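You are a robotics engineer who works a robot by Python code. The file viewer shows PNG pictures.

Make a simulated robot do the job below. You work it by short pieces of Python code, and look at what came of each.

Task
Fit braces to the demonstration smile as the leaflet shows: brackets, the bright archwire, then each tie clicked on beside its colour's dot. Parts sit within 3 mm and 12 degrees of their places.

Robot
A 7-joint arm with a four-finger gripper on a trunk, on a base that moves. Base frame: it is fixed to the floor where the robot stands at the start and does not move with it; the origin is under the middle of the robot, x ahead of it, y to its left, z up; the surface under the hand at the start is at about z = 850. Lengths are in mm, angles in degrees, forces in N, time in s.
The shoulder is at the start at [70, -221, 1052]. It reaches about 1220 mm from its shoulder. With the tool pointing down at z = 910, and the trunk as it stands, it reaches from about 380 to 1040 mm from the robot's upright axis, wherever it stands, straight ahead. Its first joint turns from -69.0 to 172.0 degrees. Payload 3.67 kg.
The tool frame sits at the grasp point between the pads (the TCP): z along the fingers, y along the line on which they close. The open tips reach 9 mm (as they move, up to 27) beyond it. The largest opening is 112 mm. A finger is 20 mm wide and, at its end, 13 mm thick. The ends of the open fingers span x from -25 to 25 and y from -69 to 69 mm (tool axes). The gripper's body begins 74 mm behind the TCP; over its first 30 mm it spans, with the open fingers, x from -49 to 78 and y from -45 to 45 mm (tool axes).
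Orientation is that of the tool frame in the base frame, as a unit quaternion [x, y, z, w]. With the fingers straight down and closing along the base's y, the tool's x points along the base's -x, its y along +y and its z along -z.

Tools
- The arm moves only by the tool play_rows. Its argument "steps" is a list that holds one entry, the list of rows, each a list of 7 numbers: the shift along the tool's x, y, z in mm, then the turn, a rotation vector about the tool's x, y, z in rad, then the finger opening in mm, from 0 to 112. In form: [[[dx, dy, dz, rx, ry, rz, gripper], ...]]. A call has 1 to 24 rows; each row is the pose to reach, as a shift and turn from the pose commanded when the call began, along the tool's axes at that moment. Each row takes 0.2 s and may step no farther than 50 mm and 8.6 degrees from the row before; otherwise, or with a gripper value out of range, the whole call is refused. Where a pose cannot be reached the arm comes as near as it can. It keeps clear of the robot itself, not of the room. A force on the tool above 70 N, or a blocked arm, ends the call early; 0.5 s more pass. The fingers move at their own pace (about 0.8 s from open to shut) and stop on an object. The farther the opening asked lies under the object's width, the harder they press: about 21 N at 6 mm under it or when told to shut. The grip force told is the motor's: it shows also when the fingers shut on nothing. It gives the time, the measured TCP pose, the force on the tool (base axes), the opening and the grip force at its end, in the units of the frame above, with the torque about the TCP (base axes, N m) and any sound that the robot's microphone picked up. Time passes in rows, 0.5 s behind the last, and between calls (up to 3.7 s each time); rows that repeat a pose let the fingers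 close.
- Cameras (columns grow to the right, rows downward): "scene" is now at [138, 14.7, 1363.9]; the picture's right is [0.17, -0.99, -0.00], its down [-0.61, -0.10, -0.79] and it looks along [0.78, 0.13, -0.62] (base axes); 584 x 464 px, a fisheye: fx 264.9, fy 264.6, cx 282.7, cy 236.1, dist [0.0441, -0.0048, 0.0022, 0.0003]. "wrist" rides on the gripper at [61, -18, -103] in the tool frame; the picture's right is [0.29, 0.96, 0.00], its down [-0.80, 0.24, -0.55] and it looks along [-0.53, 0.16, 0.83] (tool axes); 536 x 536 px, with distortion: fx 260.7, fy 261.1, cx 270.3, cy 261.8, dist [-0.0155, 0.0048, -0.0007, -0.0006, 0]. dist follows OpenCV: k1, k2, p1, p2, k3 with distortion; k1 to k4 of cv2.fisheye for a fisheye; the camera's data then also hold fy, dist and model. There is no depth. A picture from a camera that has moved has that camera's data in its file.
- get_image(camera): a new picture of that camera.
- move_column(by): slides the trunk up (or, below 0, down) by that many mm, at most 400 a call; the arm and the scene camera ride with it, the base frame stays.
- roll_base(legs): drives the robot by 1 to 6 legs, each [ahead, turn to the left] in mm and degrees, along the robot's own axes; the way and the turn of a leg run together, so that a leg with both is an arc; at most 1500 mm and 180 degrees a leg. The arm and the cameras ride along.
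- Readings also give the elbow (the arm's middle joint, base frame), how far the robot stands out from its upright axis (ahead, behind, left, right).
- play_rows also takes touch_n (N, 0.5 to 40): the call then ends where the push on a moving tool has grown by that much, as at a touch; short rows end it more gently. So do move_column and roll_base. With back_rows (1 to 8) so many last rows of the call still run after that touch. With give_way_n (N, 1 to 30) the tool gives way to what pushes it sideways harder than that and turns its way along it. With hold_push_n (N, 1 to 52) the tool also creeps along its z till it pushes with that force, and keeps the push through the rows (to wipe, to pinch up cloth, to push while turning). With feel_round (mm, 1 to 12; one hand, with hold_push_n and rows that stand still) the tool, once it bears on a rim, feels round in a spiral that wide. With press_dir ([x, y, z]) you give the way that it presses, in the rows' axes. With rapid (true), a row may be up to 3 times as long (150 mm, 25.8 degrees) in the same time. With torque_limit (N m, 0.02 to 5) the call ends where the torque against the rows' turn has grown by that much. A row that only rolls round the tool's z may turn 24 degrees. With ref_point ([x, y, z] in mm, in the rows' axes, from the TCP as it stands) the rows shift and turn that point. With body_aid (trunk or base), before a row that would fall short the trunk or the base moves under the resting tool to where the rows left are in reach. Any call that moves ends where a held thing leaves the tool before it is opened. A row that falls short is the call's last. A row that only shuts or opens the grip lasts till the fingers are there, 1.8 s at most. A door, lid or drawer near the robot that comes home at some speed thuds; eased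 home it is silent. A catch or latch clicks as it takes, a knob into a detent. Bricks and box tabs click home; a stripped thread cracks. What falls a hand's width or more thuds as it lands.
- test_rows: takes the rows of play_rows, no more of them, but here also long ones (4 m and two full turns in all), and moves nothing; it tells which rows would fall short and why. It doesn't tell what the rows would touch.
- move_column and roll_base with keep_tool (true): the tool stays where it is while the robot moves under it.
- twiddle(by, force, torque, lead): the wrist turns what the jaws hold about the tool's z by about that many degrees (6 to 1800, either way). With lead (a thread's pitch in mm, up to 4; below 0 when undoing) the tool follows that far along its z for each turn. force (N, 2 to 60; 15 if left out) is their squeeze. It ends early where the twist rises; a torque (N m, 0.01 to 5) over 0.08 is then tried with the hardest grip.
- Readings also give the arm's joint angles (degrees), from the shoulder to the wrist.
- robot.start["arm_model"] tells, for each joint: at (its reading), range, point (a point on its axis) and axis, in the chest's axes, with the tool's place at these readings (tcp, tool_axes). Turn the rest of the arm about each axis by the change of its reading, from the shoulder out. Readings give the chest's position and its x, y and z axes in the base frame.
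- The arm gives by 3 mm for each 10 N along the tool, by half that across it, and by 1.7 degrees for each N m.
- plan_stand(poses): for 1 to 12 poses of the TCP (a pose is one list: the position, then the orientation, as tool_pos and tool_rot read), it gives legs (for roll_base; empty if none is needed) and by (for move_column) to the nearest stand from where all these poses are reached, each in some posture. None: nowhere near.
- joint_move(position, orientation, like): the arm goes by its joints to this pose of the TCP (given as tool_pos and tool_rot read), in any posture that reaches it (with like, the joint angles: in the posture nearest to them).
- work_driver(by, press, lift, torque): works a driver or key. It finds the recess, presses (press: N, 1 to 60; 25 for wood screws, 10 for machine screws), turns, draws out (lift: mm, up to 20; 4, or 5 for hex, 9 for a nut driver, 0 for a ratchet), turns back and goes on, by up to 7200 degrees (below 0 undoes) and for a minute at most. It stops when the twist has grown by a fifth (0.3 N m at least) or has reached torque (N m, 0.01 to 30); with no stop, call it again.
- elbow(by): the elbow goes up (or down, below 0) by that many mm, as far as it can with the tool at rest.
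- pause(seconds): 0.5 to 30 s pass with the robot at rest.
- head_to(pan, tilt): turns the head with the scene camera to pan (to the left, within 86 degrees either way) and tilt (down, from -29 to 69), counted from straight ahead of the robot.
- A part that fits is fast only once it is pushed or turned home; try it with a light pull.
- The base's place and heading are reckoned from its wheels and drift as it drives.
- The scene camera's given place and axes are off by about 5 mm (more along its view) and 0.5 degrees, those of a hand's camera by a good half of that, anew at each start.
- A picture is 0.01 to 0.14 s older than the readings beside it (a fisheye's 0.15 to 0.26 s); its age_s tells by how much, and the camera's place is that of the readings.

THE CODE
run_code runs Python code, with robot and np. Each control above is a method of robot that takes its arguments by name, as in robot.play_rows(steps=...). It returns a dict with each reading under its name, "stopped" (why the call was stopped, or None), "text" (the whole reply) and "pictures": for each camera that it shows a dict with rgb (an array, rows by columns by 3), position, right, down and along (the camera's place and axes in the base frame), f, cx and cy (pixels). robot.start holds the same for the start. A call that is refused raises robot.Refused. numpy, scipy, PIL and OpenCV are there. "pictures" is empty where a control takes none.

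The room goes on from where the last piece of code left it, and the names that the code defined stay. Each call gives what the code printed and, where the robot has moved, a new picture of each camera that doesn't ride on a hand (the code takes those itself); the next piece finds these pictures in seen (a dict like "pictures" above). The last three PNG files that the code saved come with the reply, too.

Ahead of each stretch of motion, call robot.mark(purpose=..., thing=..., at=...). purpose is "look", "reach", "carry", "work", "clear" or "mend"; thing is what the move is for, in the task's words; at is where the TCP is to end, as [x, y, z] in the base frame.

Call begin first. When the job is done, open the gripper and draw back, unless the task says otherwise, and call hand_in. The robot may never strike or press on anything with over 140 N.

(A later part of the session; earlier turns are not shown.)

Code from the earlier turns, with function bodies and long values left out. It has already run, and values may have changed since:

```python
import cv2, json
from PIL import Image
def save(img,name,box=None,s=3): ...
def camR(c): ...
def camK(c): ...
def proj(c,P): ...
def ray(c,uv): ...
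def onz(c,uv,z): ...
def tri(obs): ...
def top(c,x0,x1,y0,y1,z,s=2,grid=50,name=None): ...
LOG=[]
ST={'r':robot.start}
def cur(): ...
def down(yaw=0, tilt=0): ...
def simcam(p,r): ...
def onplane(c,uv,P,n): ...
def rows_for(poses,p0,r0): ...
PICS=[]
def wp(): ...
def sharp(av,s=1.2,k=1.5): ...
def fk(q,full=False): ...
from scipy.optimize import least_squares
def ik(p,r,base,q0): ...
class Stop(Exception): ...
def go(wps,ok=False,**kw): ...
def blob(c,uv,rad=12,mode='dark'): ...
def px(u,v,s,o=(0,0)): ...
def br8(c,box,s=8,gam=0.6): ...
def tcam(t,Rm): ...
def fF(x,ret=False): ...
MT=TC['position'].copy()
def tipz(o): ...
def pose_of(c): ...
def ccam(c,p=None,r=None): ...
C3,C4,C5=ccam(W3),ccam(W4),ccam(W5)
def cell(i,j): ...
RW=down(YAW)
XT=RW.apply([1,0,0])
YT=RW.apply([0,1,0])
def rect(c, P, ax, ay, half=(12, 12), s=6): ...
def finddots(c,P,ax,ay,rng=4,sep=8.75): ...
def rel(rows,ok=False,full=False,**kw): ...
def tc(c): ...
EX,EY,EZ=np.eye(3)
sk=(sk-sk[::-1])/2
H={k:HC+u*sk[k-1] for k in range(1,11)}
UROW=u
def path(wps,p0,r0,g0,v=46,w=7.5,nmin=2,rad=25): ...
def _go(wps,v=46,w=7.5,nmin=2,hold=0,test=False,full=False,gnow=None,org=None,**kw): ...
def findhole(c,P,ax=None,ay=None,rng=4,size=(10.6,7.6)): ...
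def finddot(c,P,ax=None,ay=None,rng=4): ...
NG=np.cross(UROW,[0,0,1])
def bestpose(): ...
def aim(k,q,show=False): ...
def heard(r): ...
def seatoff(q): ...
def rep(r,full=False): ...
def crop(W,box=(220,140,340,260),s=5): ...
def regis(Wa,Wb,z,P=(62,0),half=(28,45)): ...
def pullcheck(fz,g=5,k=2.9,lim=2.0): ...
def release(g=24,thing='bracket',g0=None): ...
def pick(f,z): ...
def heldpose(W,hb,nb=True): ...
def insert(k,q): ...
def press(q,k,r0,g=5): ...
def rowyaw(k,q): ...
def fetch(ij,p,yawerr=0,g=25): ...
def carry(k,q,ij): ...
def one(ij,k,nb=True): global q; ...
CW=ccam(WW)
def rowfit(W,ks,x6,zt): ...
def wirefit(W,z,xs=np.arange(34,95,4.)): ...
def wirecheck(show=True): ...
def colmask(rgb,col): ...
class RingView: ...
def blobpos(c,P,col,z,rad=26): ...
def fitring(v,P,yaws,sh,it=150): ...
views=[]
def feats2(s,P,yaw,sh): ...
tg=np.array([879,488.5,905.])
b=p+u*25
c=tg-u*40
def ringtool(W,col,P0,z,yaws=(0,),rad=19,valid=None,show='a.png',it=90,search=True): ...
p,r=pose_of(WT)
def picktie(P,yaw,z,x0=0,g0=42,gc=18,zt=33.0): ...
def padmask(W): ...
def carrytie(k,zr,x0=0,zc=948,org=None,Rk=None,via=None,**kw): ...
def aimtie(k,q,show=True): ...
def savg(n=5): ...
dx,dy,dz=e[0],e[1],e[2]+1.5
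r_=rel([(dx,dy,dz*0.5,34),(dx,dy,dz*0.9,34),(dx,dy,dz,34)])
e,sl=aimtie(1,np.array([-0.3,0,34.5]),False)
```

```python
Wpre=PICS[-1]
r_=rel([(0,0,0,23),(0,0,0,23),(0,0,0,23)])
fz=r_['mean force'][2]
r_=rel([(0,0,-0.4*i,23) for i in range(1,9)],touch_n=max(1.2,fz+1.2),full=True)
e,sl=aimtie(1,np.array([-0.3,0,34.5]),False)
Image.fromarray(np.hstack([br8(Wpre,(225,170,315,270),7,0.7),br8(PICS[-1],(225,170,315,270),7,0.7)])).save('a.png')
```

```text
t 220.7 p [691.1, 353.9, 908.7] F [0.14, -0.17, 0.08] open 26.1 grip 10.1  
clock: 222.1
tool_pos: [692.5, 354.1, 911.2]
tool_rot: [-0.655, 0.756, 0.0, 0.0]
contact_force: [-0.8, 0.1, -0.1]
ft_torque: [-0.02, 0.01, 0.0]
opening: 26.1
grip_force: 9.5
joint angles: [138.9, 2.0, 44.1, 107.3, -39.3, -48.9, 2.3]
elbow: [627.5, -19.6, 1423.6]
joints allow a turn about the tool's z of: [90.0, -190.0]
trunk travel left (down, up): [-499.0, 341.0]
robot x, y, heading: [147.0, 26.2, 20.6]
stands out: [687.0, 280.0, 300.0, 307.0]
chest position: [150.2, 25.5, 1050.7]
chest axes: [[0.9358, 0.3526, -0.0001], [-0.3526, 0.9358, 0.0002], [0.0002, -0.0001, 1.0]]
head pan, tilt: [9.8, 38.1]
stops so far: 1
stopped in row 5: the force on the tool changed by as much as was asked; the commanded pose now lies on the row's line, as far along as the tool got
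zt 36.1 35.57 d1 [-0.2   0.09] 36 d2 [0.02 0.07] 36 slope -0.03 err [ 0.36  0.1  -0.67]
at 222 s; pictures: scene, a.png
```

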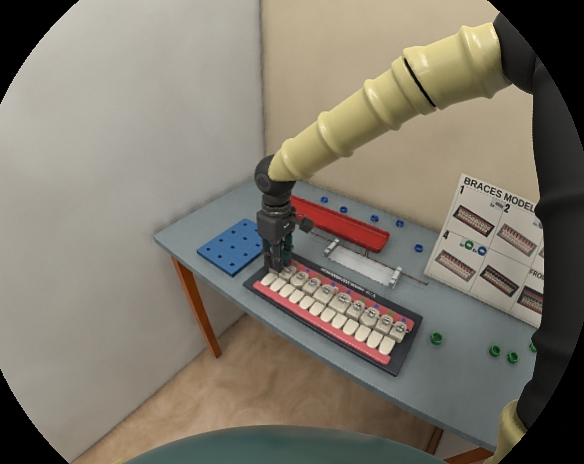

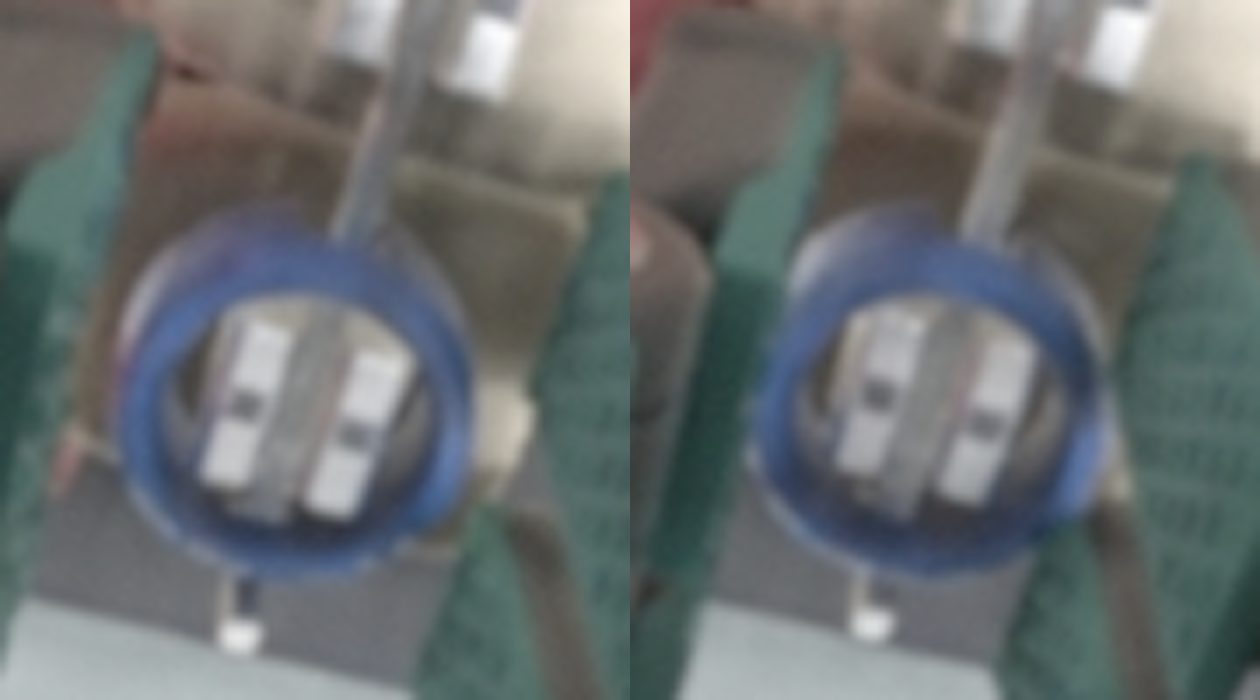

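```python
robot.mark(purpose='mend',thing='blue tie',at=[*H[1][:2],909])
r_=rel([(0,0,-2,18),(0,0,-4.5,18),(0,0,-4.5,18),(0,0,-2,18),(0,0,1,18),(0,0,3.5,18),(0,0,5.5,18),(0,0,5.5,18),(0,0,5.5,18)]); print(r_['ft_torque'])
e,sl=aimtie(1,np.array([-0.3,0,34.5]),False)
Image.fromarray(np.hstack([br8(Wpre,(225,170,315,270),7,0.7),br8(PICS[-1],(225,170,315,270),7,0.7)])).save('a.png')
```

```text
t 224.0 p [691.8, 352.8, 907.8] F [-1.63, 1.53, 10.03] open 26.1 grip 20.4  
[0.02, 0.03, -0.04]
zt 33.45 33.92 d1 [-0.38  0.61] 36 d2 [-0.29  0.58] 36 slope -0.05 err [ 0.11  0.64 -2.81]
at 224 s; pictures: scene, a.png
```

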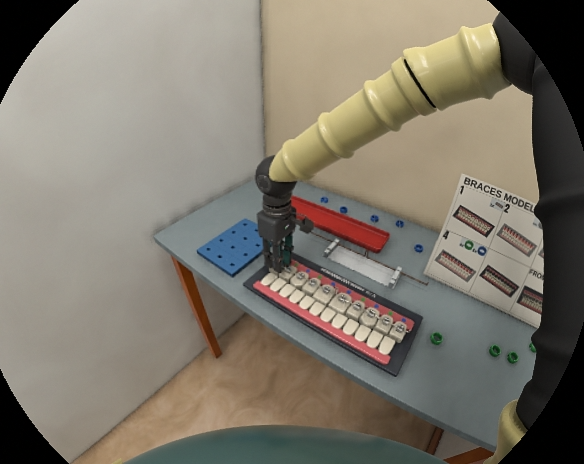

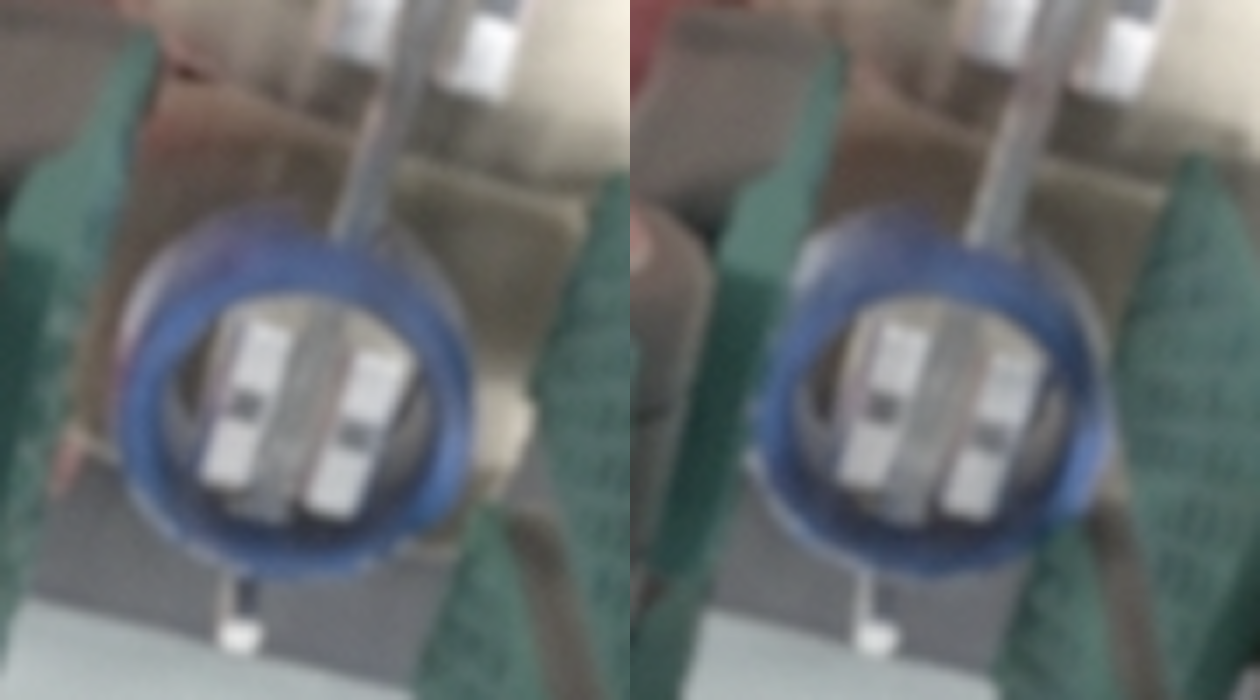

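```python
def side(c,P,dirv,half=(18,10),s=30,z0=5):
    # picture of the vertical plane through P, across dirv
    dirv=np.array([dirv[0],dirv[1],0.]);dirv/=np.linalg.norm(dirv); ay=np.cross(dirv,[0,0,1])
    im=rect(c,np.array(P)+[0,0,z0],[0,0,-1],ay,(half[1],half[0]),s); im=(255*(np.clip(im,0,255)/255)**0.7).astype(np.uint8).copy()
    for z in range(-4,16,2):
        v=int((half[1]-(z-z0))*s); cv2.line(im,(0,v),(25,v),(255,0,0),1); cv2.putText(im,str(z),(28,v+4),0,0.5,(255,0,0),1)
    return im
u=np.array([np.cos(np.radians(54)),np.sin(np.radians(54)),0])
ims=[side(ccam(PICS[i]),views[j][1]-13.6*u,u,(12,10),26) for i,j in ((97,3),(39,1))]
Image.fromarray(np.hstack(ims)).save('a.png')
B=cell(1,0).copy(); 
f=finddots(C5,B,XT,YT); Bb=f['P']-[0,0,12]
ims=[side(C4,Bb+7*XT,-XT,(12,10),26)]
# bracket 6 seen from the wire stand
ims.append(side(CW,H[6]+7*NG,-NG,(12,10),26))
Image.fromarray(np.hstack(ims)).save('b.png')
f=sharp(np.mean([c['rgb'].astype(float) for c in PICS[0:6]],0))[::-1,::-1]
Image.fromarray(np.hstack([cv2.resize(f[272:318,8:92],None,fx=10,fy=10,interpolation=cv2.INTER_CUBIC),cv2.resize(f[196:242,244:290],None,fx=10,fy=10,interpolation=cv2.INTER_CUBIC)])).save('c.png')
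```

```text
at 224 s; pictures: a.png, b.png, c.png
```

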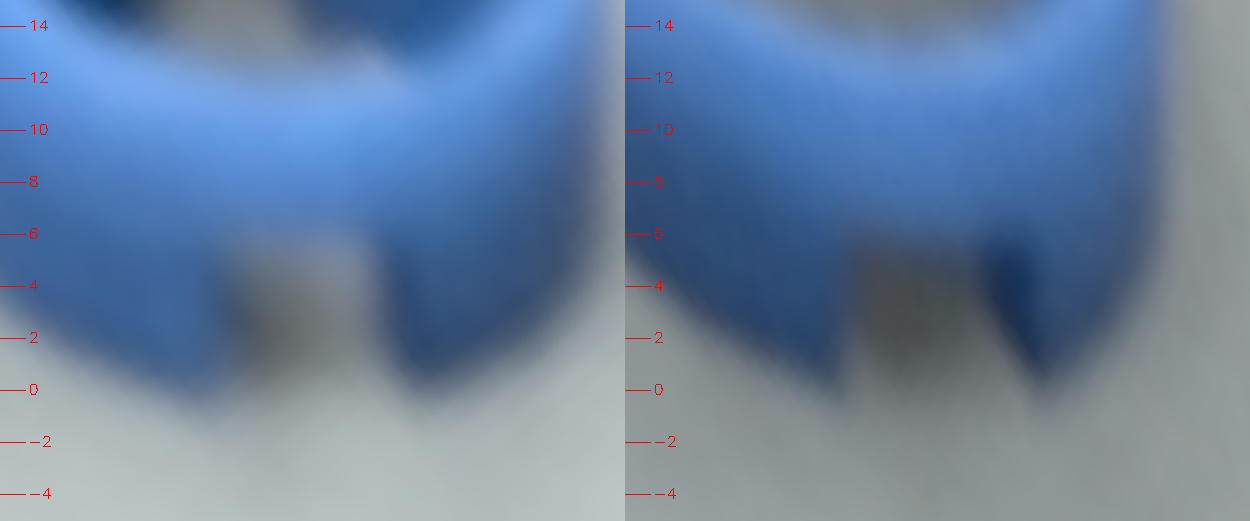

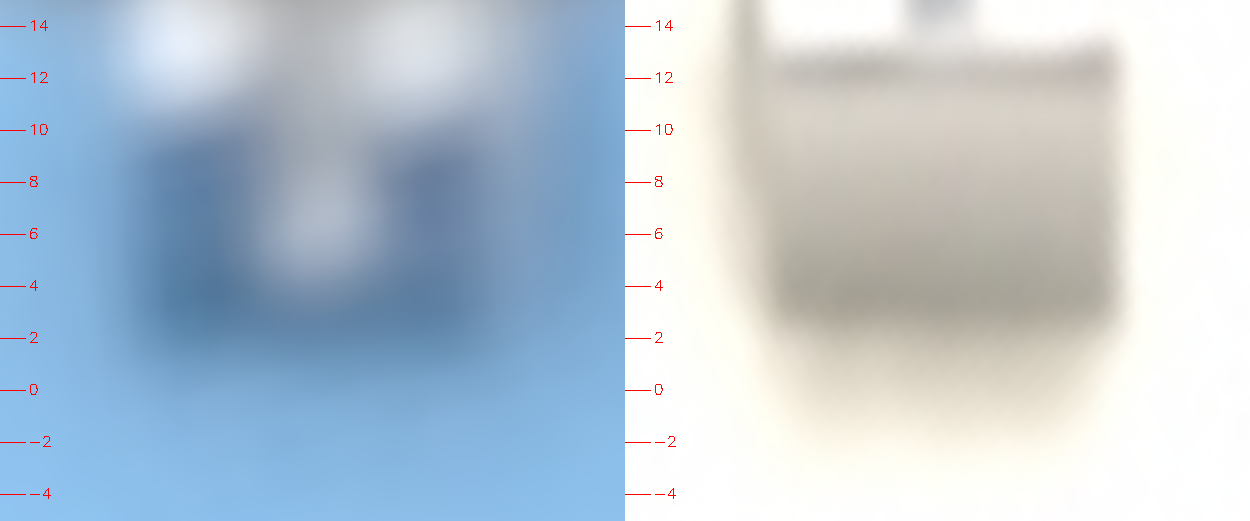

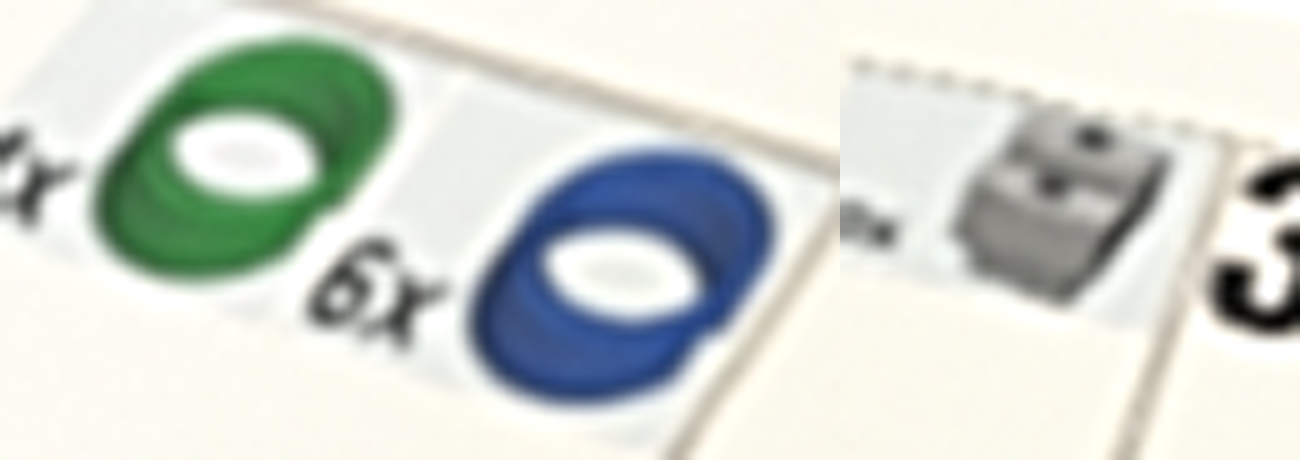

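```python
robot.mark(purpose='mend',thing='blue tie',at=[*H[1][:2],909])
r_=rel([(0,0,-4,18),(0,0,-9,18),(0.2,0.2,-15,18),(0.3,0.3,-18,18)])
qr=np.array([-0.3,0.1,31.6])
e,sl=aimtie(1,qr,False)
dx,dy,dz=e
r_=rel([(dx,dy,z,18) for z in (1,4,7,10,dz-2.5)],touch_n=4)
e,sl=aimtie(1,qr,False)
if not r_['stopped']:
    dx,dy,dz=e
    r_=rel([(dx*.5,dy*.5,z,18) for z in (dz*0.6,dz+1,dz+3.5,dz+5.3,dz+5.3,dz+5.3,dz+5.3)]); print(r_['ft_torque'])
    e,sl=aimtie(1,qr,False)
Image.fromarray(np.hstack([br8(PICS[-3],(225,170,315,270),7,0.7),br8(PICS[-1],(225,170,315,270),7,0.7)])).save('a.png')
```

```text
t 225.1 p [690.5, 352.4, 921.1] F [0.2, -0.3, -0.1] open 26.1 grip 20.9  
zt 46.27 47.0 d1 [-0.78 -0.36] 36 d2 [-0.73 -0.35] 36 slope 0.02 err [-0.31 -0.47 13.04]
t 226.4 p [691.5, 352.1, 910.6] F [-0.7, 0.4, -0.2] open 26.1 grip 19.8  
zt 36.91 37.06 d1 [-1.5   0.57] 36 d2 [-1.35  0.54] 36 slope -0.04 err [-0.98  0.5   3.39]
t 227.9 p [691.3, 351.8, 909.9] F [-1.01, -1.09, 12.46] open 26.1 grip 19.9  
[-0.11, 0.03, -0.03]
zt 34.64 34.13 d1 [-0.32  0.27] 36 d2 [-0.1   0.25] 36 slope -0.03 err [0.24 0.18 0.79]
at 228 s; pictures: scene, a.png
```

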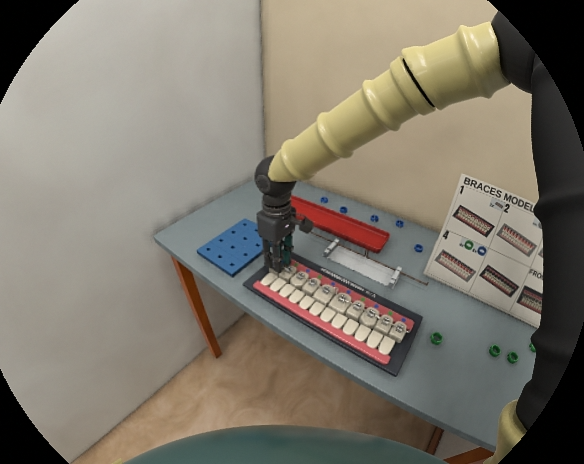

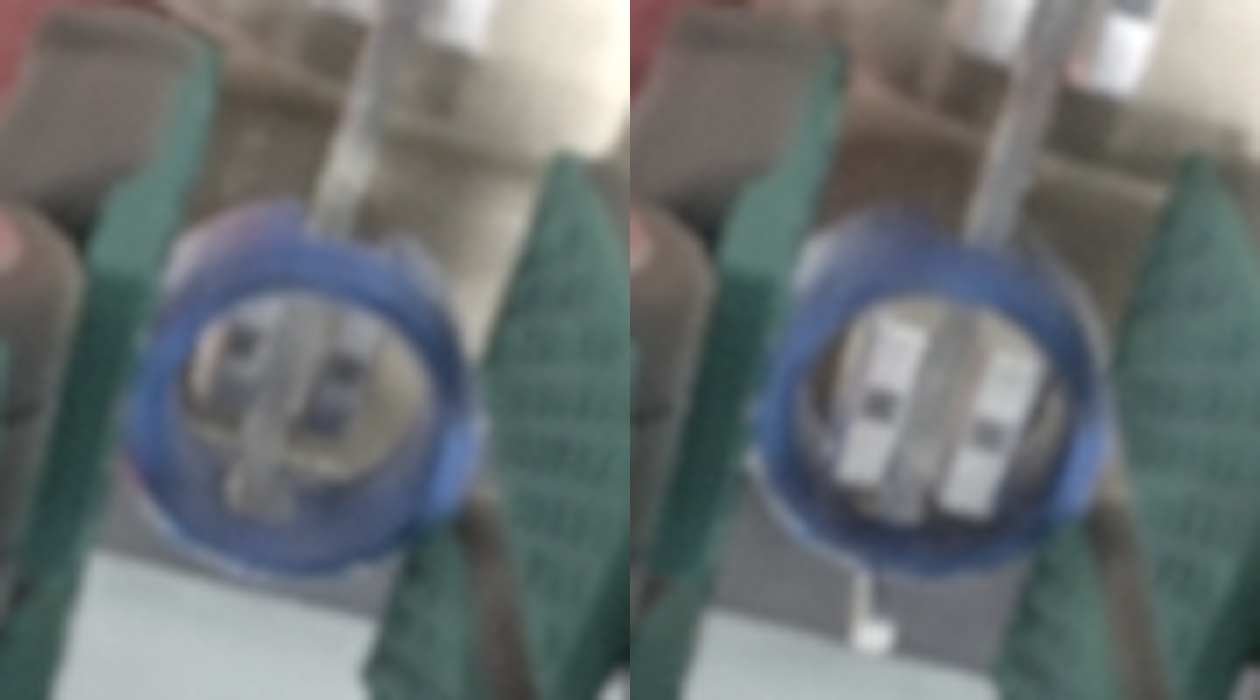

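```python
release(36,'blue tie')
p,r=bestpose()
tg=H[1]+112*NG+20*UROW; tg[2]=897
robot.mark(purpose='look',thing='blue tie on its bracket',at=[*tg])
b=p+NG*25; b[2]=936; c=tg-NG*25; c[2]=925
r_=go([(p+[0,0,20],RW,36),(b,RW,36),(c,RW,36),(tg,RW,36)],org=(p,RW))
WS=wp(); WS['rgb']=np.mean([WS['rgb'].astype(float)]+[robot.get_image(camera='wrist')['pictures']['wrist']['rgb'].astype(float) for i in range(5)],0).astype(np.uint8)
save(WS['rgb'],'a.png',(0,0,536,400),2)
Image.fromarray(np.rot90(cv2.resize(sharp(WS['rgb'].astype(float),1.2,1.0)[100:310,410:536],None,fx=7,fy=7,interpolation=cv2.INTER_CUBIC))).save('b.png')
```

```text
t 228.7 p [693.4, 353.8, 906.8] F [-0.6, -0.8, 0.6] open 36.4 grip 0.1  {'heard': 'pop, snap'}
Traceback (most recent call last):
  File "code100", line 2, in <module>
    release(36,'blue tie')
    ~~~~~~~^^^^^^^^^^^^^^^
  File "code56", line 8, in release
    if 'heard' in r: raise Stop('heard '+r['heard'])
                     ^^^^^^^^^^^^^^^^^^^^^^^^^^^^^^^
Stop: heard pop, snap
at 229 s; pictures: scene
```

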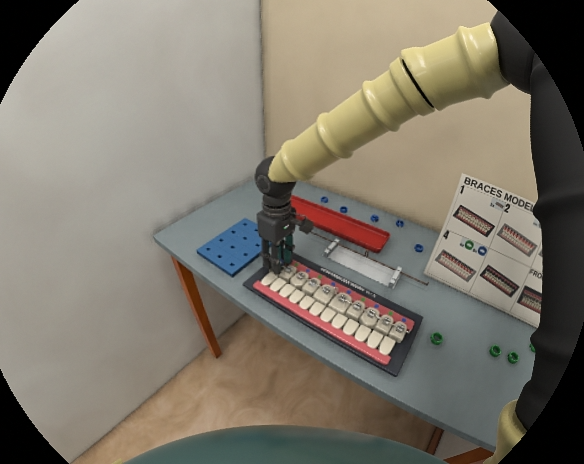

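```python
print(ST['r']['text'])
e,sl=aimtie(1,qr,False); Wn=PICS[-1]
Image.fromarray(np.hstack([br8(Wpre,(225,170,315,270),7,0.7),br8(Wn,(225,170,315,270),7,0.7)])).save('a.png')
for W in (Wpre,PICS[-2],Wn):
    T=tc(W); d1=finddot(T,[34.5,-33.3,37],rng=6); print(d1['P'],d1['r'],[finddots(T,[x,0,21.5],EX,EY,2)['P'] for x in (-0.3,34.5,71.4)])
ims=[np.clip(rect(tc(W),[17,0,21.5],EX,EY,(40,18),14),0,255) for W in (Wpre,Wn)]
Image.fromarray((255*(np.hstack(ims)/255)**0.75).astype(np.uint8)).save('b.png')
```

```text
clock: 228.7
tool_pos: [693.4, 353.8, 906.8]
tool_rot: [-0.655, 0.756, 0.0, 0.001]
contact_force: [-0.6, -0.8, 0.6]
ft_torque: [0.01, -0.01, 0.01]
opening: 36.4
grip_force: 0.1
joint angles: [138.8, 1.7, 43.6, 107.2, -38.9, -48.4, 1.9]
elbow: [627.4, -15.6, 1426.1]
joints allow a turn about the tool's z of: [90.0, -190.0]
trunk travel left (down, up): [-499.0, 341.0]
robot x, y, heading: [147.0, 26.2, 20.6]
stands out: [688.0, 280.0, 300.0, 306.0]
chest position: [149.3, 26.5, 1050.8]
chest axes: [[0.9358, 0.3526, 0.0], [-0.3526, 0.9358, 0.0002], [0.0, -0.0002, 1.0]]
head pan, tilt: [9.8, 38.1]
heard: pop, snap
stops so far: 1
zt 31.5 32.2 d1 [0.4  1.25] 36 d2 [0.48 1.24] 36 slope -0.02 err [ 0.89  1.16 -1.75]
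[ 34.43 -33.13  37.  ] 5.428633181916488 [array([ 0.2 ,  0.06, 21.5 ]), array([34.62, -0.62, 21.5 ]), array([71.34, -0.5 , 21.5 ])]
[ 34.59 -32.86  37.  ] 5.4624122846681376 [array([ 0.33,  0.31, 21.5 ]), array([34.81, -0.31, 21.5 ]), array([71.53, -0.25, 21.5 ])]
[ 34.85 -32.16  37.  ] 5.51393598081349 [array([ 0.08,  1.25, 21.5 ]), array([35.06,  0.94, 21.5 ]), array([72.34,  0.94, 21.5 ])]
at 229 s; pictures: a.png, b.png
```

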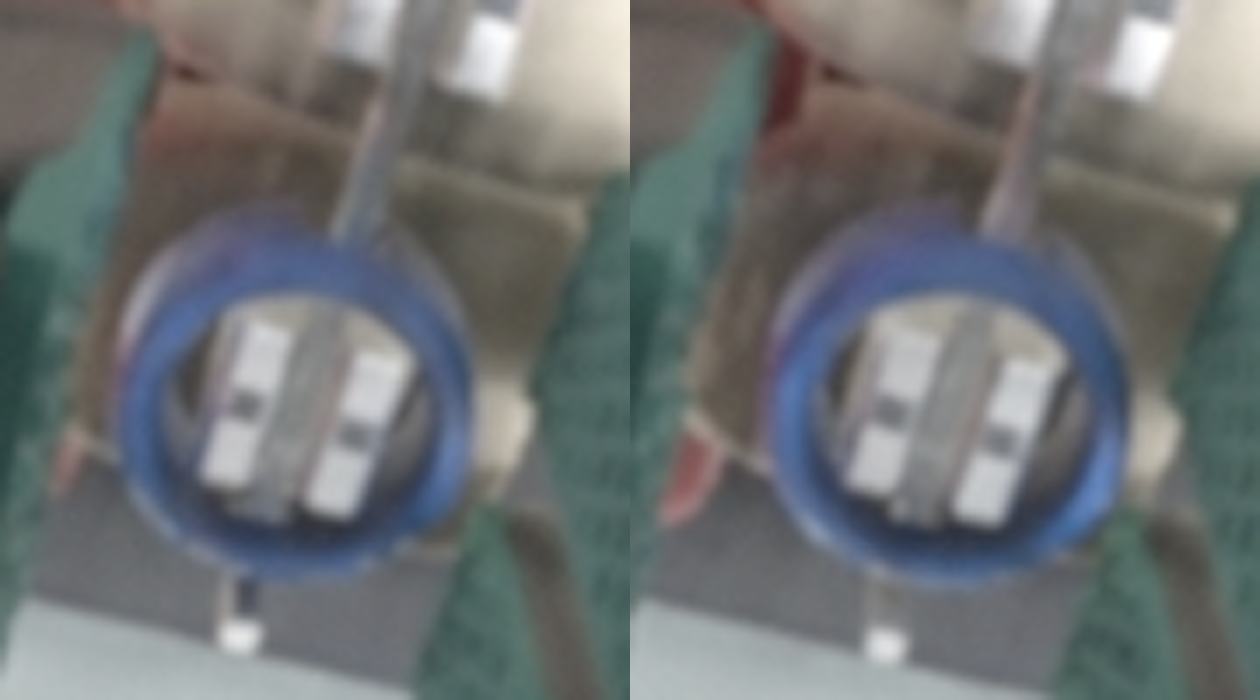

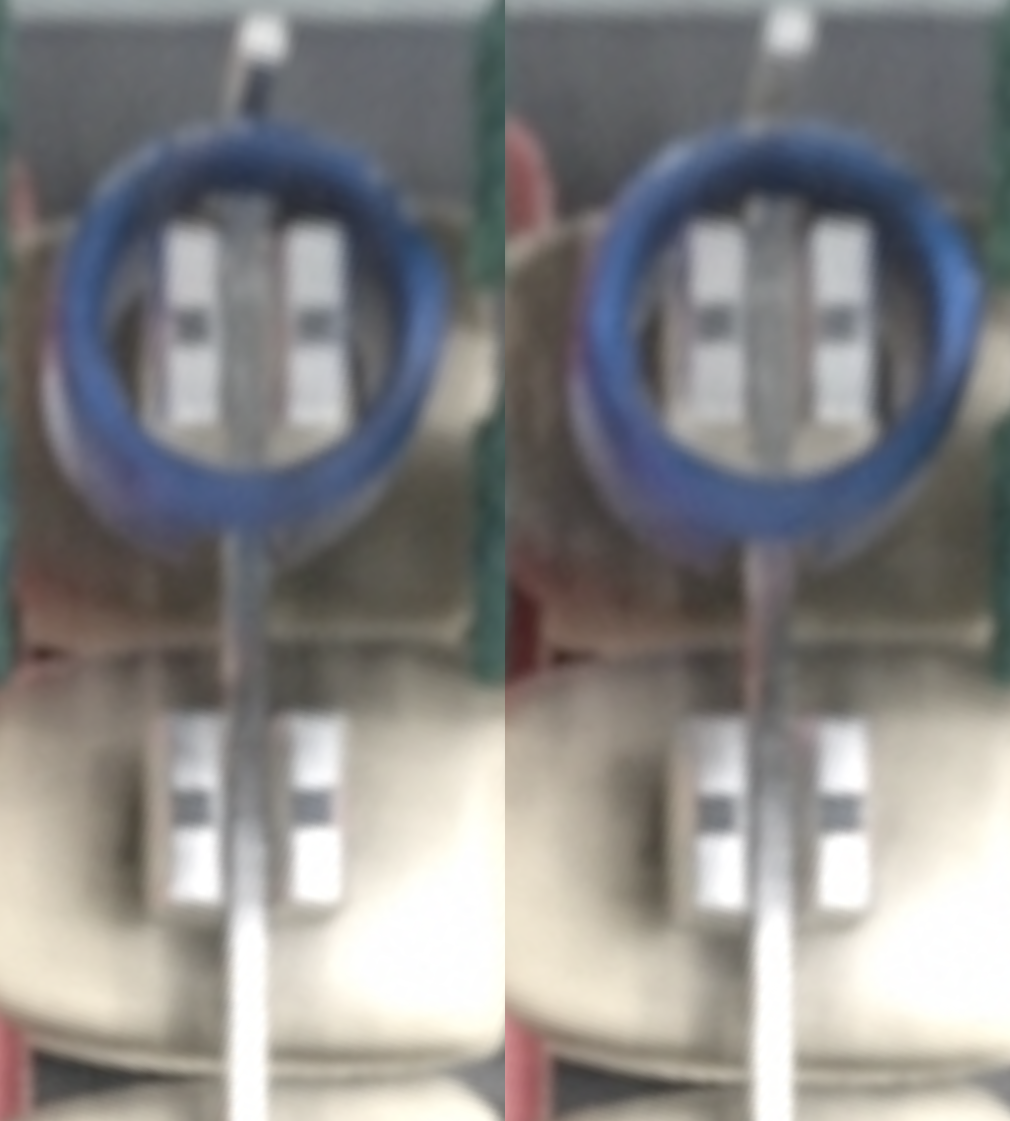

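```python
idx=[i for i,c in enumerate(PICS) if i>110 and abs(c['tp'][1]-353)<4 and c['tp'][2]<925]
ims=[]
for i in idx:
    W=PICS[i]; T=tc(W)
    zt=W['tp'][2]-875.3
    d1=finddot(T,[34.5,-33.3,zt+3.2],rng=6); d2=finddot(T,[71.4,-33.3,zt+3.2],rng=6)
    zv=MT[2]+(zt+3.2-MT[2])*36.9/np.linalg.norm(d1['P']-d2['P'])-3.8+1.2
    zb=zv-12
    m=finddots(T,[0,0,zb],EX,EY,3)
    im=rect(T,m['P'],EX,EY,(18,18),10)
    bl_=cv2.GaussianBlur(np.log(np.clip(im[...,2],5,300)/np.clip(im[...,0],5,300)),(0,0),2)
    # near half of the bore's top edge, and far half of the outer edge
    from scipy.ndimage import map_coordinates as mc
    pts=[]
    for a in np.arange(-50,51,5):
        rr=np.arange(7.5,12.8,0.05); v=mc(bl_,[180+10*rr*np.cos(np.radians(a)),180+10*rr*np.sin(np.radians(a))],order=1); t=np.argmax(np.gradient(v)); pts.append((rr[t]*np.cos(np.radians(a)),rr[t]*np.sin(np.radians(a))))
    pts=np.array(pts); f=least_squares(lambda x:np.hypot(*(pts-x).T)-10.8,[0,0],loss='soft_l1',f_scale=0.15)
    print(i,'open',W['open'],'zv',round(zv,2),'marks',m['P'][:2],round(m['score'],2),'ring-marks',f.x,round(float(np.std(f.fun)),2))
    v=(255*(np.clip(im,0,255)/255)**0.7).astype(np.uint8).copy(); cv2.circle(v,(180,180),140,(255,0,0),1); cv2.putText(v,str(i),(5,20),0,0.7,(255,255,0),2); ims.append(cv2.resize(v,(280,280)))
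while len(ims)%5: ims.append(np.zeros_like(ims[0]))
Image.fromarray(np.vstack([np.hstack(ims[i:i+5]) for i in range(0,len(ims),5)])).save('a.png')
```

```text
114 open 26.2 zv 38.84 marks [-0.31  0.38] 0.61 ring-marks [ 0.14 -0.34] 0.09
115 open 26.2 zv 38.28 marks [-0.44  0.  ] 0.59 ring-marks [0.31 0.02] 0.09
116 open 26.2 zv 38.19 marks [-0.38  0.06] 0.64 ring-marks [ 0.21 -0.13] 0.13
117 open 26.2 zv 35.64 marks [-0.19  0.25] 0.58 ring-marks [ 0.08 -0.26] 0.15
118 open 17.1 zv 48.19 marks [-0.62  0.56] 0.38 ring-marks [0.14 0.3 ] 0.17
119 open 17.1 zv 42.73 marks [ 0.75 -1.94] 0.45 ring-marks [0.   1.09] 0.77
120 open 17.1 zv 42.31 marks [ 0.81 -1.5 ] 0.48 ring-marks [-0.06  0.82] 0.61
121 open 17.1 zv 42.17 marks [ 0.94 -1.56] 0.49 ring-marks [-0.15  0.85] 0.56
122 open 34.4 zv 42.83 marks [ 0.31 -1.19] 0.6 ring-marks [ 0.05 -0.18] 0.1
123 open 34.4 zv 34.3 marks [-0.19  0.12] 0.61 ring-marks [ 0.02 -0.3 ] 0.1
124 open 26.1 zv 35.59 marks [0.12 0.12] 0.58 ring-marks [-0.79  0.11] 0.15
125 open 26.1 zv 33.92 marks [-0.06  0.62] 0.56 ring-marks [ 0.04 -0.42] 0.2
126 open 26.1 zv 46.99 marks [-0.81 -0.5 ] 0.44 ring-marks [-3.43  0.48] 0.21
127 open 26.1 zv 37.0 marks [-1.19  0.62] 0.48 ring-marks [-0.01 -0.05] 0.22
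128 open 26.1 zv 34.1 marks [0.06 0.38] 0.54 ring-marks [-0.19 -0.23] 0.16
129 open 36.4 zv 32.19 marks [0.62 1.12] 0.59 ring-marks [0.62 0.21] 0.08
at 229 s; pictures: a.png
```

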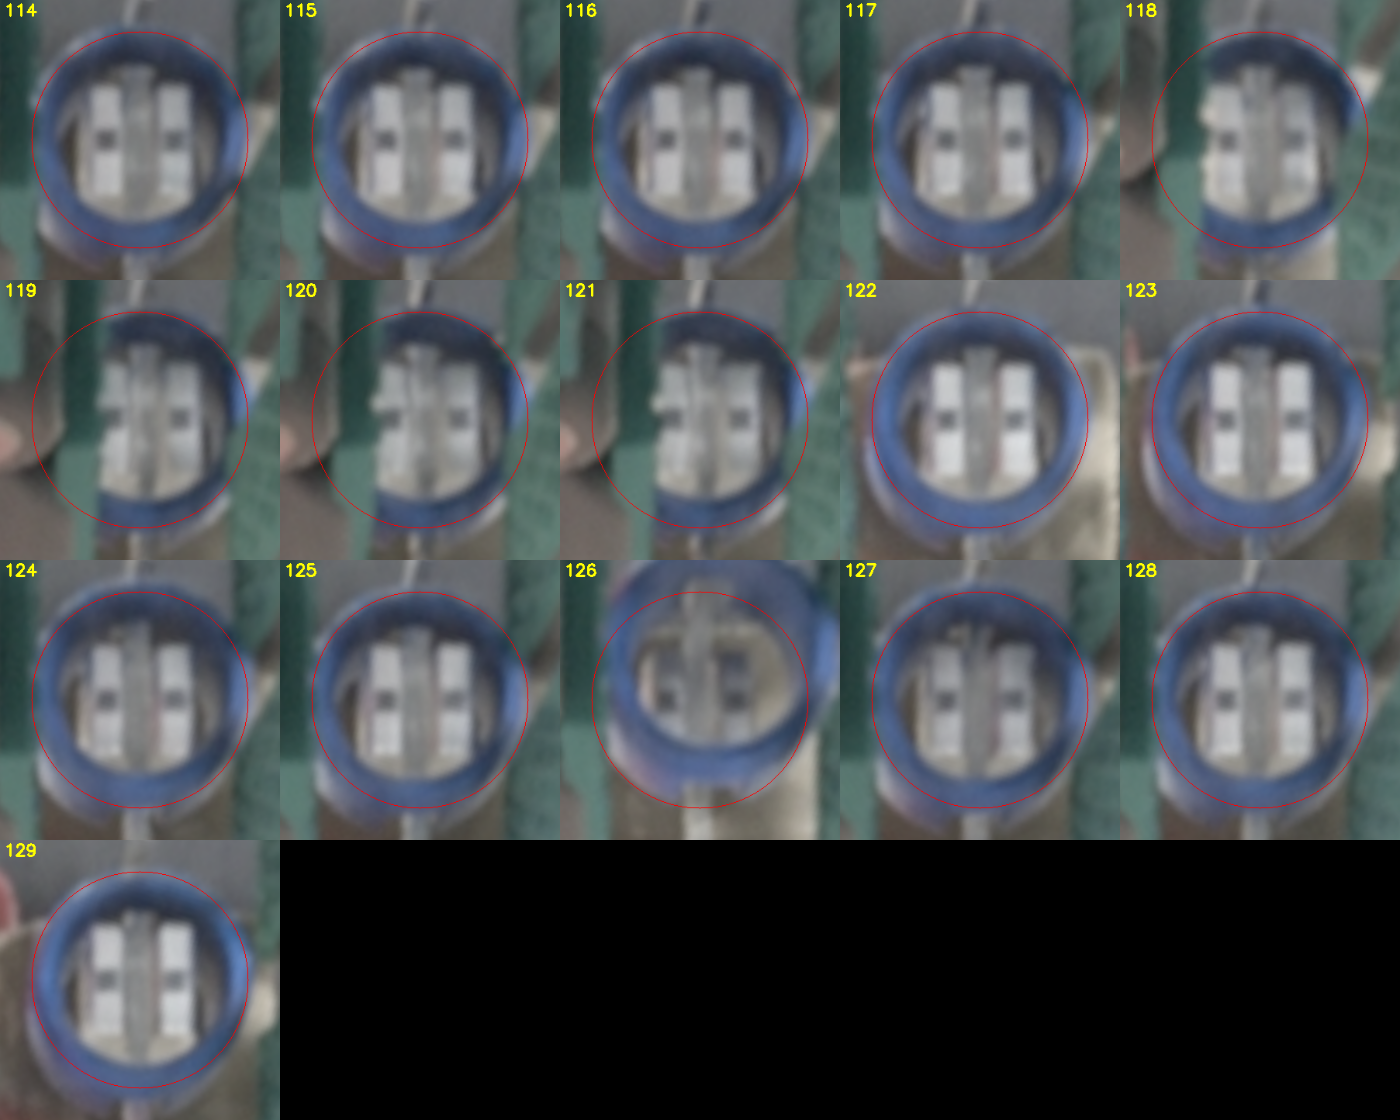

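```python
def ringoff(W,k=1):
    from scipy.ndimage import map_coordinates as mc
    T=tc(W); zt=W['tp'][2]-875.3; L1=sk[k-1]-sk[k]; L2=sk[k-1]-sk[k+1]
    d1=finddot(T,[L1,-33.3,zt+3.2],rng=6); d2=finddot(T,[L2,-33.3,zt+3.2],rng=6)
    zv=MT[2]+(zt+3.2-MT[2])*(L2-L1)/np.linalg.norm(d1['P']-d2['P'])-3.8+1.2
    m=finddots(T,[0,0,zv-12],EX,EY,3); im=rect(T,m['P'],EX,EY,(18,18),10)
    col='B' if k in (1,3,5,6,8,10) else 'G'
    bl_=cv2.GaussianBlur(np.log(np.clip(im[...,2 if col=='B' else 1],5,300)/np.clip(im[...,0],5,300)),(0,0),2); pts=[]
    for a in np.arange(-50,51,5):
        rr=np.arange(7.5,12.8,0.05); v=mc(bl_,[180+10*rr*np.cos(np.radians(a)),180+10*rr*np.sin(np.radians(a))],order=1); t=np.argmax(np.gradient(v)); pts.append((rr[t]*np.cos(np.radians(a)),rr[t]*np.sin(np.radians(a))))
    pts=np.array(pts); f=least_squares(lambda x:np.hypot(*(pts-x).T)-10.8,[0,0],loss='soft_l1',f_scale=0.15)
    print('   zv',round(zv,2),'marks',m['P'][:2],'ring-marks',f.x,round(float(np.std(f.fun)),2)); return zv,m['P'],f.x
robot.mark(purpose='work',thing='blue tie',at=[*H[1][:2],909])
r_=rel([(0.5,1.0,-1.5,34),(0.7,1.2,-2.2,33)]); ringoff(wp());
```

```text
t 229.4 p [690.7, 353.7, 907.9] F [0.6, 1.1, 0.0] open 33.4 grip 0.0  
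   zv 33.26 marks [-0.31 -1.06] ring-marks [0.64 0.28] 0.09
at 229 s; pictures: scene
```

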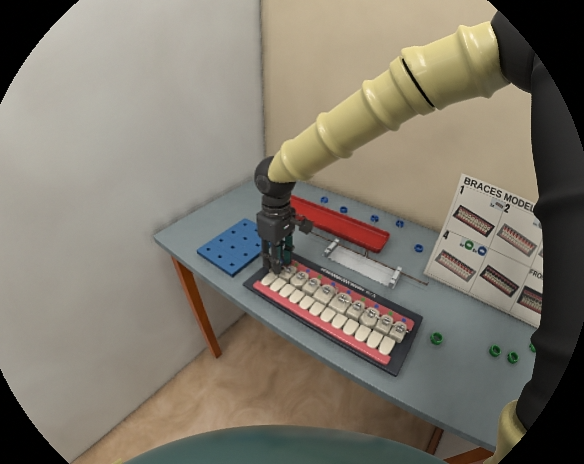

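```python
r_=rel([(0.2,-0.7,-0.5,33.0),(0.2,-0.7,-0.5,33.0)]); zv,m,o=ringoff(wp())
if abs(m[1]+o[1])<0.45:
    r_=rel([(0,0,0,22),(0,0,0,22),(0,0,0,22)]); print(r_['ft_torque']); ringoff(wp())
```

```text
t 229.9 p [691.0, 353.0, 908.7] F [0.0, 0.7, 0.1] open 33.4 grip 0.0  
   zv 34.19 marks [-1.25 -0.38] ring-marks [0.53 0.29] 0.11
t 231.1 p [691.2, 353.5, 908.6] F [-1.03, -0.01, 0.42] open 26.2 grip 13.6  
[0.01, -0.06, -0.01]
   zv 34.05 marks [-0.75 -0.06] ring-marks [0.69 0.16] 0.12
at 231 s; pictures: scene
```

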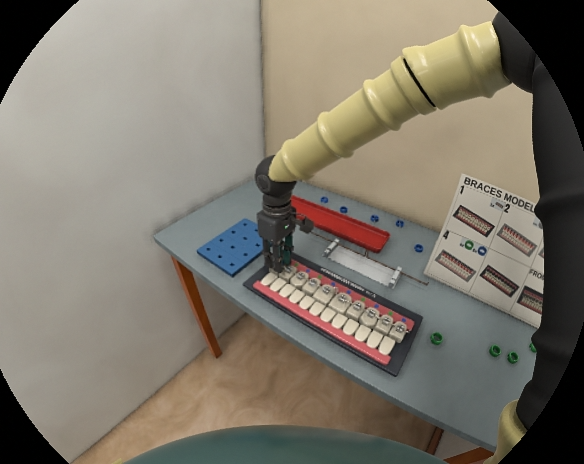

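```python
r_=rel([(0,0,2,22),(0,0,3.3,22),(0,0,3.3,22),(0,0,3.3,22)]); print(r_['ft_torque']); ringoff(wp())
if not heard(r_):
    dz=-r_['mean force'][2]/2.9
    r_=rel([(0,0,dz*0.6,22),(0,0,dz,22),(0,0,dz-0.4,22),(0,0,dz-0.7,22),(0,0,dz-0.7,22),(0,0,dz-0.7,22)]); print(r_['ft_torque']); ringoff(wp())
```

```text
t 232.0 p [691.2, 353.5, 908.6] F [-0.4, -0.04, 7.27] open 25.9 grip 13.2  
[-0.05, -0.01, 0.03]
   zv 34.02 marks [-0.75 -0.06] ring-marks [0.7  0.28] 0.21
t 233.3 p [691.2, 353.4, 908.7] F [-1.15, 0.56, 0.42] open 25.9 grip 13.1  
[-0.02, -0.06, 0.01]
   zv 34.07 marks [-0.75 -0.06] ring-marks [0.62 0.16] 0.18
at 233 s; pictures: scene
```

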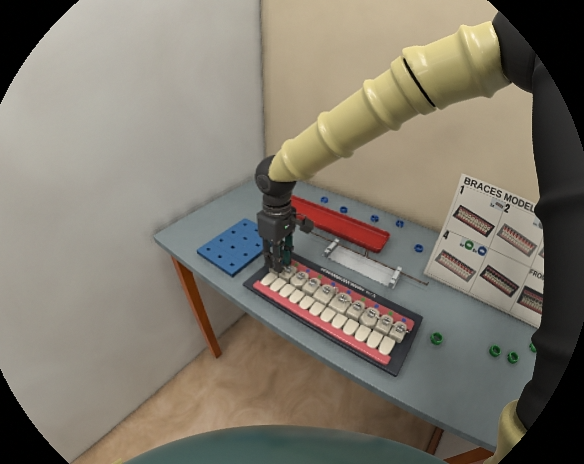

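```python
r_=rel([(0,0,-0.4,22),(0,0,-0.8,22),(0,0,-1.1,22),(0,0,-1.1,22),(0,0,-1.1,22)]); print(r_['ft_torque']); ringoff(wp());
```

```text
t 234.4 p [691.4, 352.6, 910.0] F [0.58, -1.39, 0.3] open 25.9 grip 13.2  {'heard': 'pop'}
[0.0, -0.02, -0.02]
   zv 35.51 marks [-0.25 -0.69] ring-marks [-0.42  0.82] 0.16
at 234 s; pictures: scene
```

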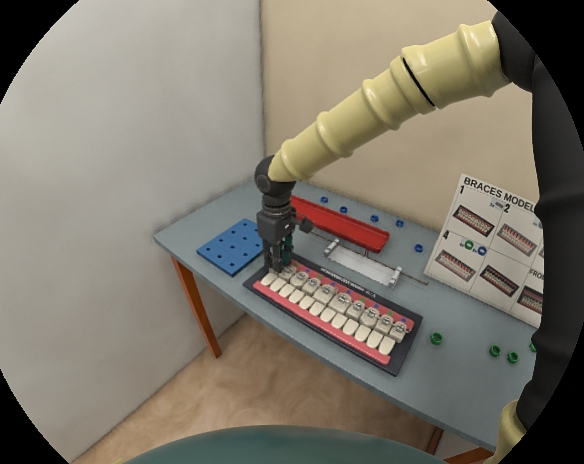

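```python
robot.mark(purpose='mend',thing='blue tie',at=[*H[1][:2],909])
dx,dy=0.5,-0.6
r_=rel([(dx,dy,-2,18),(dx,dy,-3.5,18),(dx,dy,-1,18),(dx,dy,1.5,18),(dx,dy,3,18),(dx,dy,4,18),(dx,dy,4,18),(dx,dy,4,18)]); print(r_['ft_torque']); ringoff(wp());
```

```text
t 236.1 p [690.7, 353.3, 908.7] F [-0.42, 0.62, 5.94] open 25.9 grip 20.0  {'heard': 'snap'}
[-0.04, -0.04, -0.03]
   zv 34.12 marks [-0.81  0.  ] ring-marks [0.71 0.17] 0.17
at 236 s; pictures: scene
```

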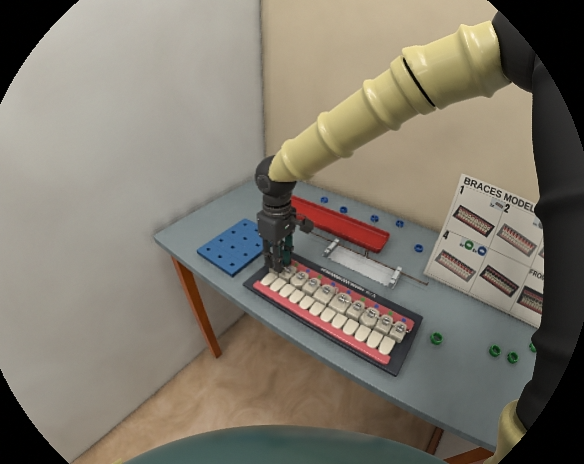

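```python
def finemarks(T,P,sep=8.7):
    f=finddots(T,P,EX,EY,3); out=[]
    for Q in f['Q']:
        im=rect(T,Q,EX,EY,(3,2),10).mean(2); im=cv2.GaussianBlur(im,(0,0),1.5)
        px_=im[:,12:29].mean(1); w=np.clip((px_.min()+min(px_[:8].mean(),px_[-8:].mean()))/2+3-px_,0,None); x=(w*np.arange(61)).sum()/w.sum()/10-3
        py=im[22:39].mean(0)-0.5*(im[2:10].mean(0)+im[51:59].mean(0)); w=np.clip(py.min()*0.4-py,0,None); y=(w*np.arange(41)).sum()/w.sum()/10-2
        out.append(Q[:2]+[x,y])
    return np.mean(out,0)
for i in [114,115,116,117,122,123,124,125,127,128]+list(range(129,len(PICS))):
    W=PICS[i]; T=tc(W); zt=W['tp'][2]-875.3
    d1=finddot(T,[34.5,-33.3,zt+3.2],rng=6); d2=finddot(T,[71.4,-33.3,zt+3.2],rng=6)
    zd=MT[2]+(zt+3.2-MT[2])*36.9/np.linalg.norm(d1['P']-d2['P'])
    d1=finddot(T,[*d1['P'][:2],zd]); zb=zd-14.6
    m1,m2,m3=[finemarks(T,[d1['P'][0]+x,d1['P'][1]+33.2,zb]) for x in (-34.8,0,36.9)]
    print(i,round(zd-2.6,2),'m1',m1,'m1 vs line',m1-(m2+(m2-m3)*34.81/36.9),'m2-d1',m2-d1['P'][:2],'d1',d1['P'][:2]-[34.81,-33.2])
```

```text
114 38.84 m1 [-0.3   0.45] m1 vs line [ 0.08 -0.12] m2-d1 [-0.05 33.34] d1 [-0.44  0.46]
115 38.28 m1 [-0.45  0.08] m1 vs line [ 0.18 -0.24] m2-d1 [-0.13 33.27] d1 [-0.57  0.24]
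116 38.19 m1 [-0.41  0.14] m1 vs line [ 0.24 -0.21] m2-d1 [-0.12 33.28] d1 [-0.55  0.25]
117 35.64 m1 [-0.24  0.29] m1 vs line [ 0.16 -0.12] m2-d1 [-0.06 33.29] d1 [-0.45  0.3 ]
122 42.83 m1 [ 0.32 -0.98] m1 vs line [-0.01 -0.36] m2-d1 [ 0.12 33.33] d1 [ 0.07 -0.97]
123 34.3 m1 [-0.16  0.19] m1 vs line [ 0.09 -0.12] m2-d1 [ 0.05 33.31] d1 [-0.36  0.08]
124 35.59 m1 [0.12 0.25] m1 vs line [-0.06 -0.06] m2-d1 [ 0.09 33.27] d1 [-0.04  0.17]
125 33.92 m1 [-0.03  0.63] m1 vs line [ 0.07 -0.2 ] m2-d1 [ 0.1  33.27] d1 [-0.31  0.65]
127 37.0 m1 [-1.19  0.68] m1 vs line [-0.02 -0.29] m2-d1 [ 0.09 33.36] d1 [-1.38  0.63]
128 34.1 m1 [0.04 0.44] m1 vs line [ 0.03 -0.23] m2-d1 [ 0.07 33.33] d1 [-0.16  0.37]
129 32.19 m1 [0.69 1.22] m1 vs line [ 0.07 -0.41] m2-d1 [ 0.08 33.37] d1 [0.46 1.28]
130 33.28 m1 [-0.29 -0.9 ] m1 vs line [ 0.12 -0.44] m2-d1 [ 0.06 33.45] d1 [-0.51 -0.85]
131 34.18 m1 [-1.27 -0.19] m1 vs line [ 0.06 -0.35] m2-d1 [ 0.08 33.26] d1 [-1.53 -0.03]
132 34.04 m1 [-0.73 -0.01] m1 vs line [ 0.1  -0.24] m2-d1 [ 0.06 33.28] d1 [-1.01  0.08]
133 34.01 m1 [-0.76 -0.01] m1 vs line [ 0.11 -0.25] m2-d1 [ 0.06 33.29] d1 [-1.04  0.07]
134 34.07 m1 [-0.77  0.01] m1 vs line [ 0.1  -0.23] m2-d1 [ 0.06 33.29] d1 [-1.05  0.08]
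135 35.48 m1 [-0.22 -0.53] m1 vs line [-0.08 -0.43] m2-d1 [ 0.1  33.39] d1 [-0.36 -0.49]
136 34.09 m1 [-0.79  0.01] m1 vs line [ 0.13 -0.37] m2-d1 [ 0.06 33.35] d1 [-1.1   0.06]
at 236 s; pictures: none, as the robot has not moved
```

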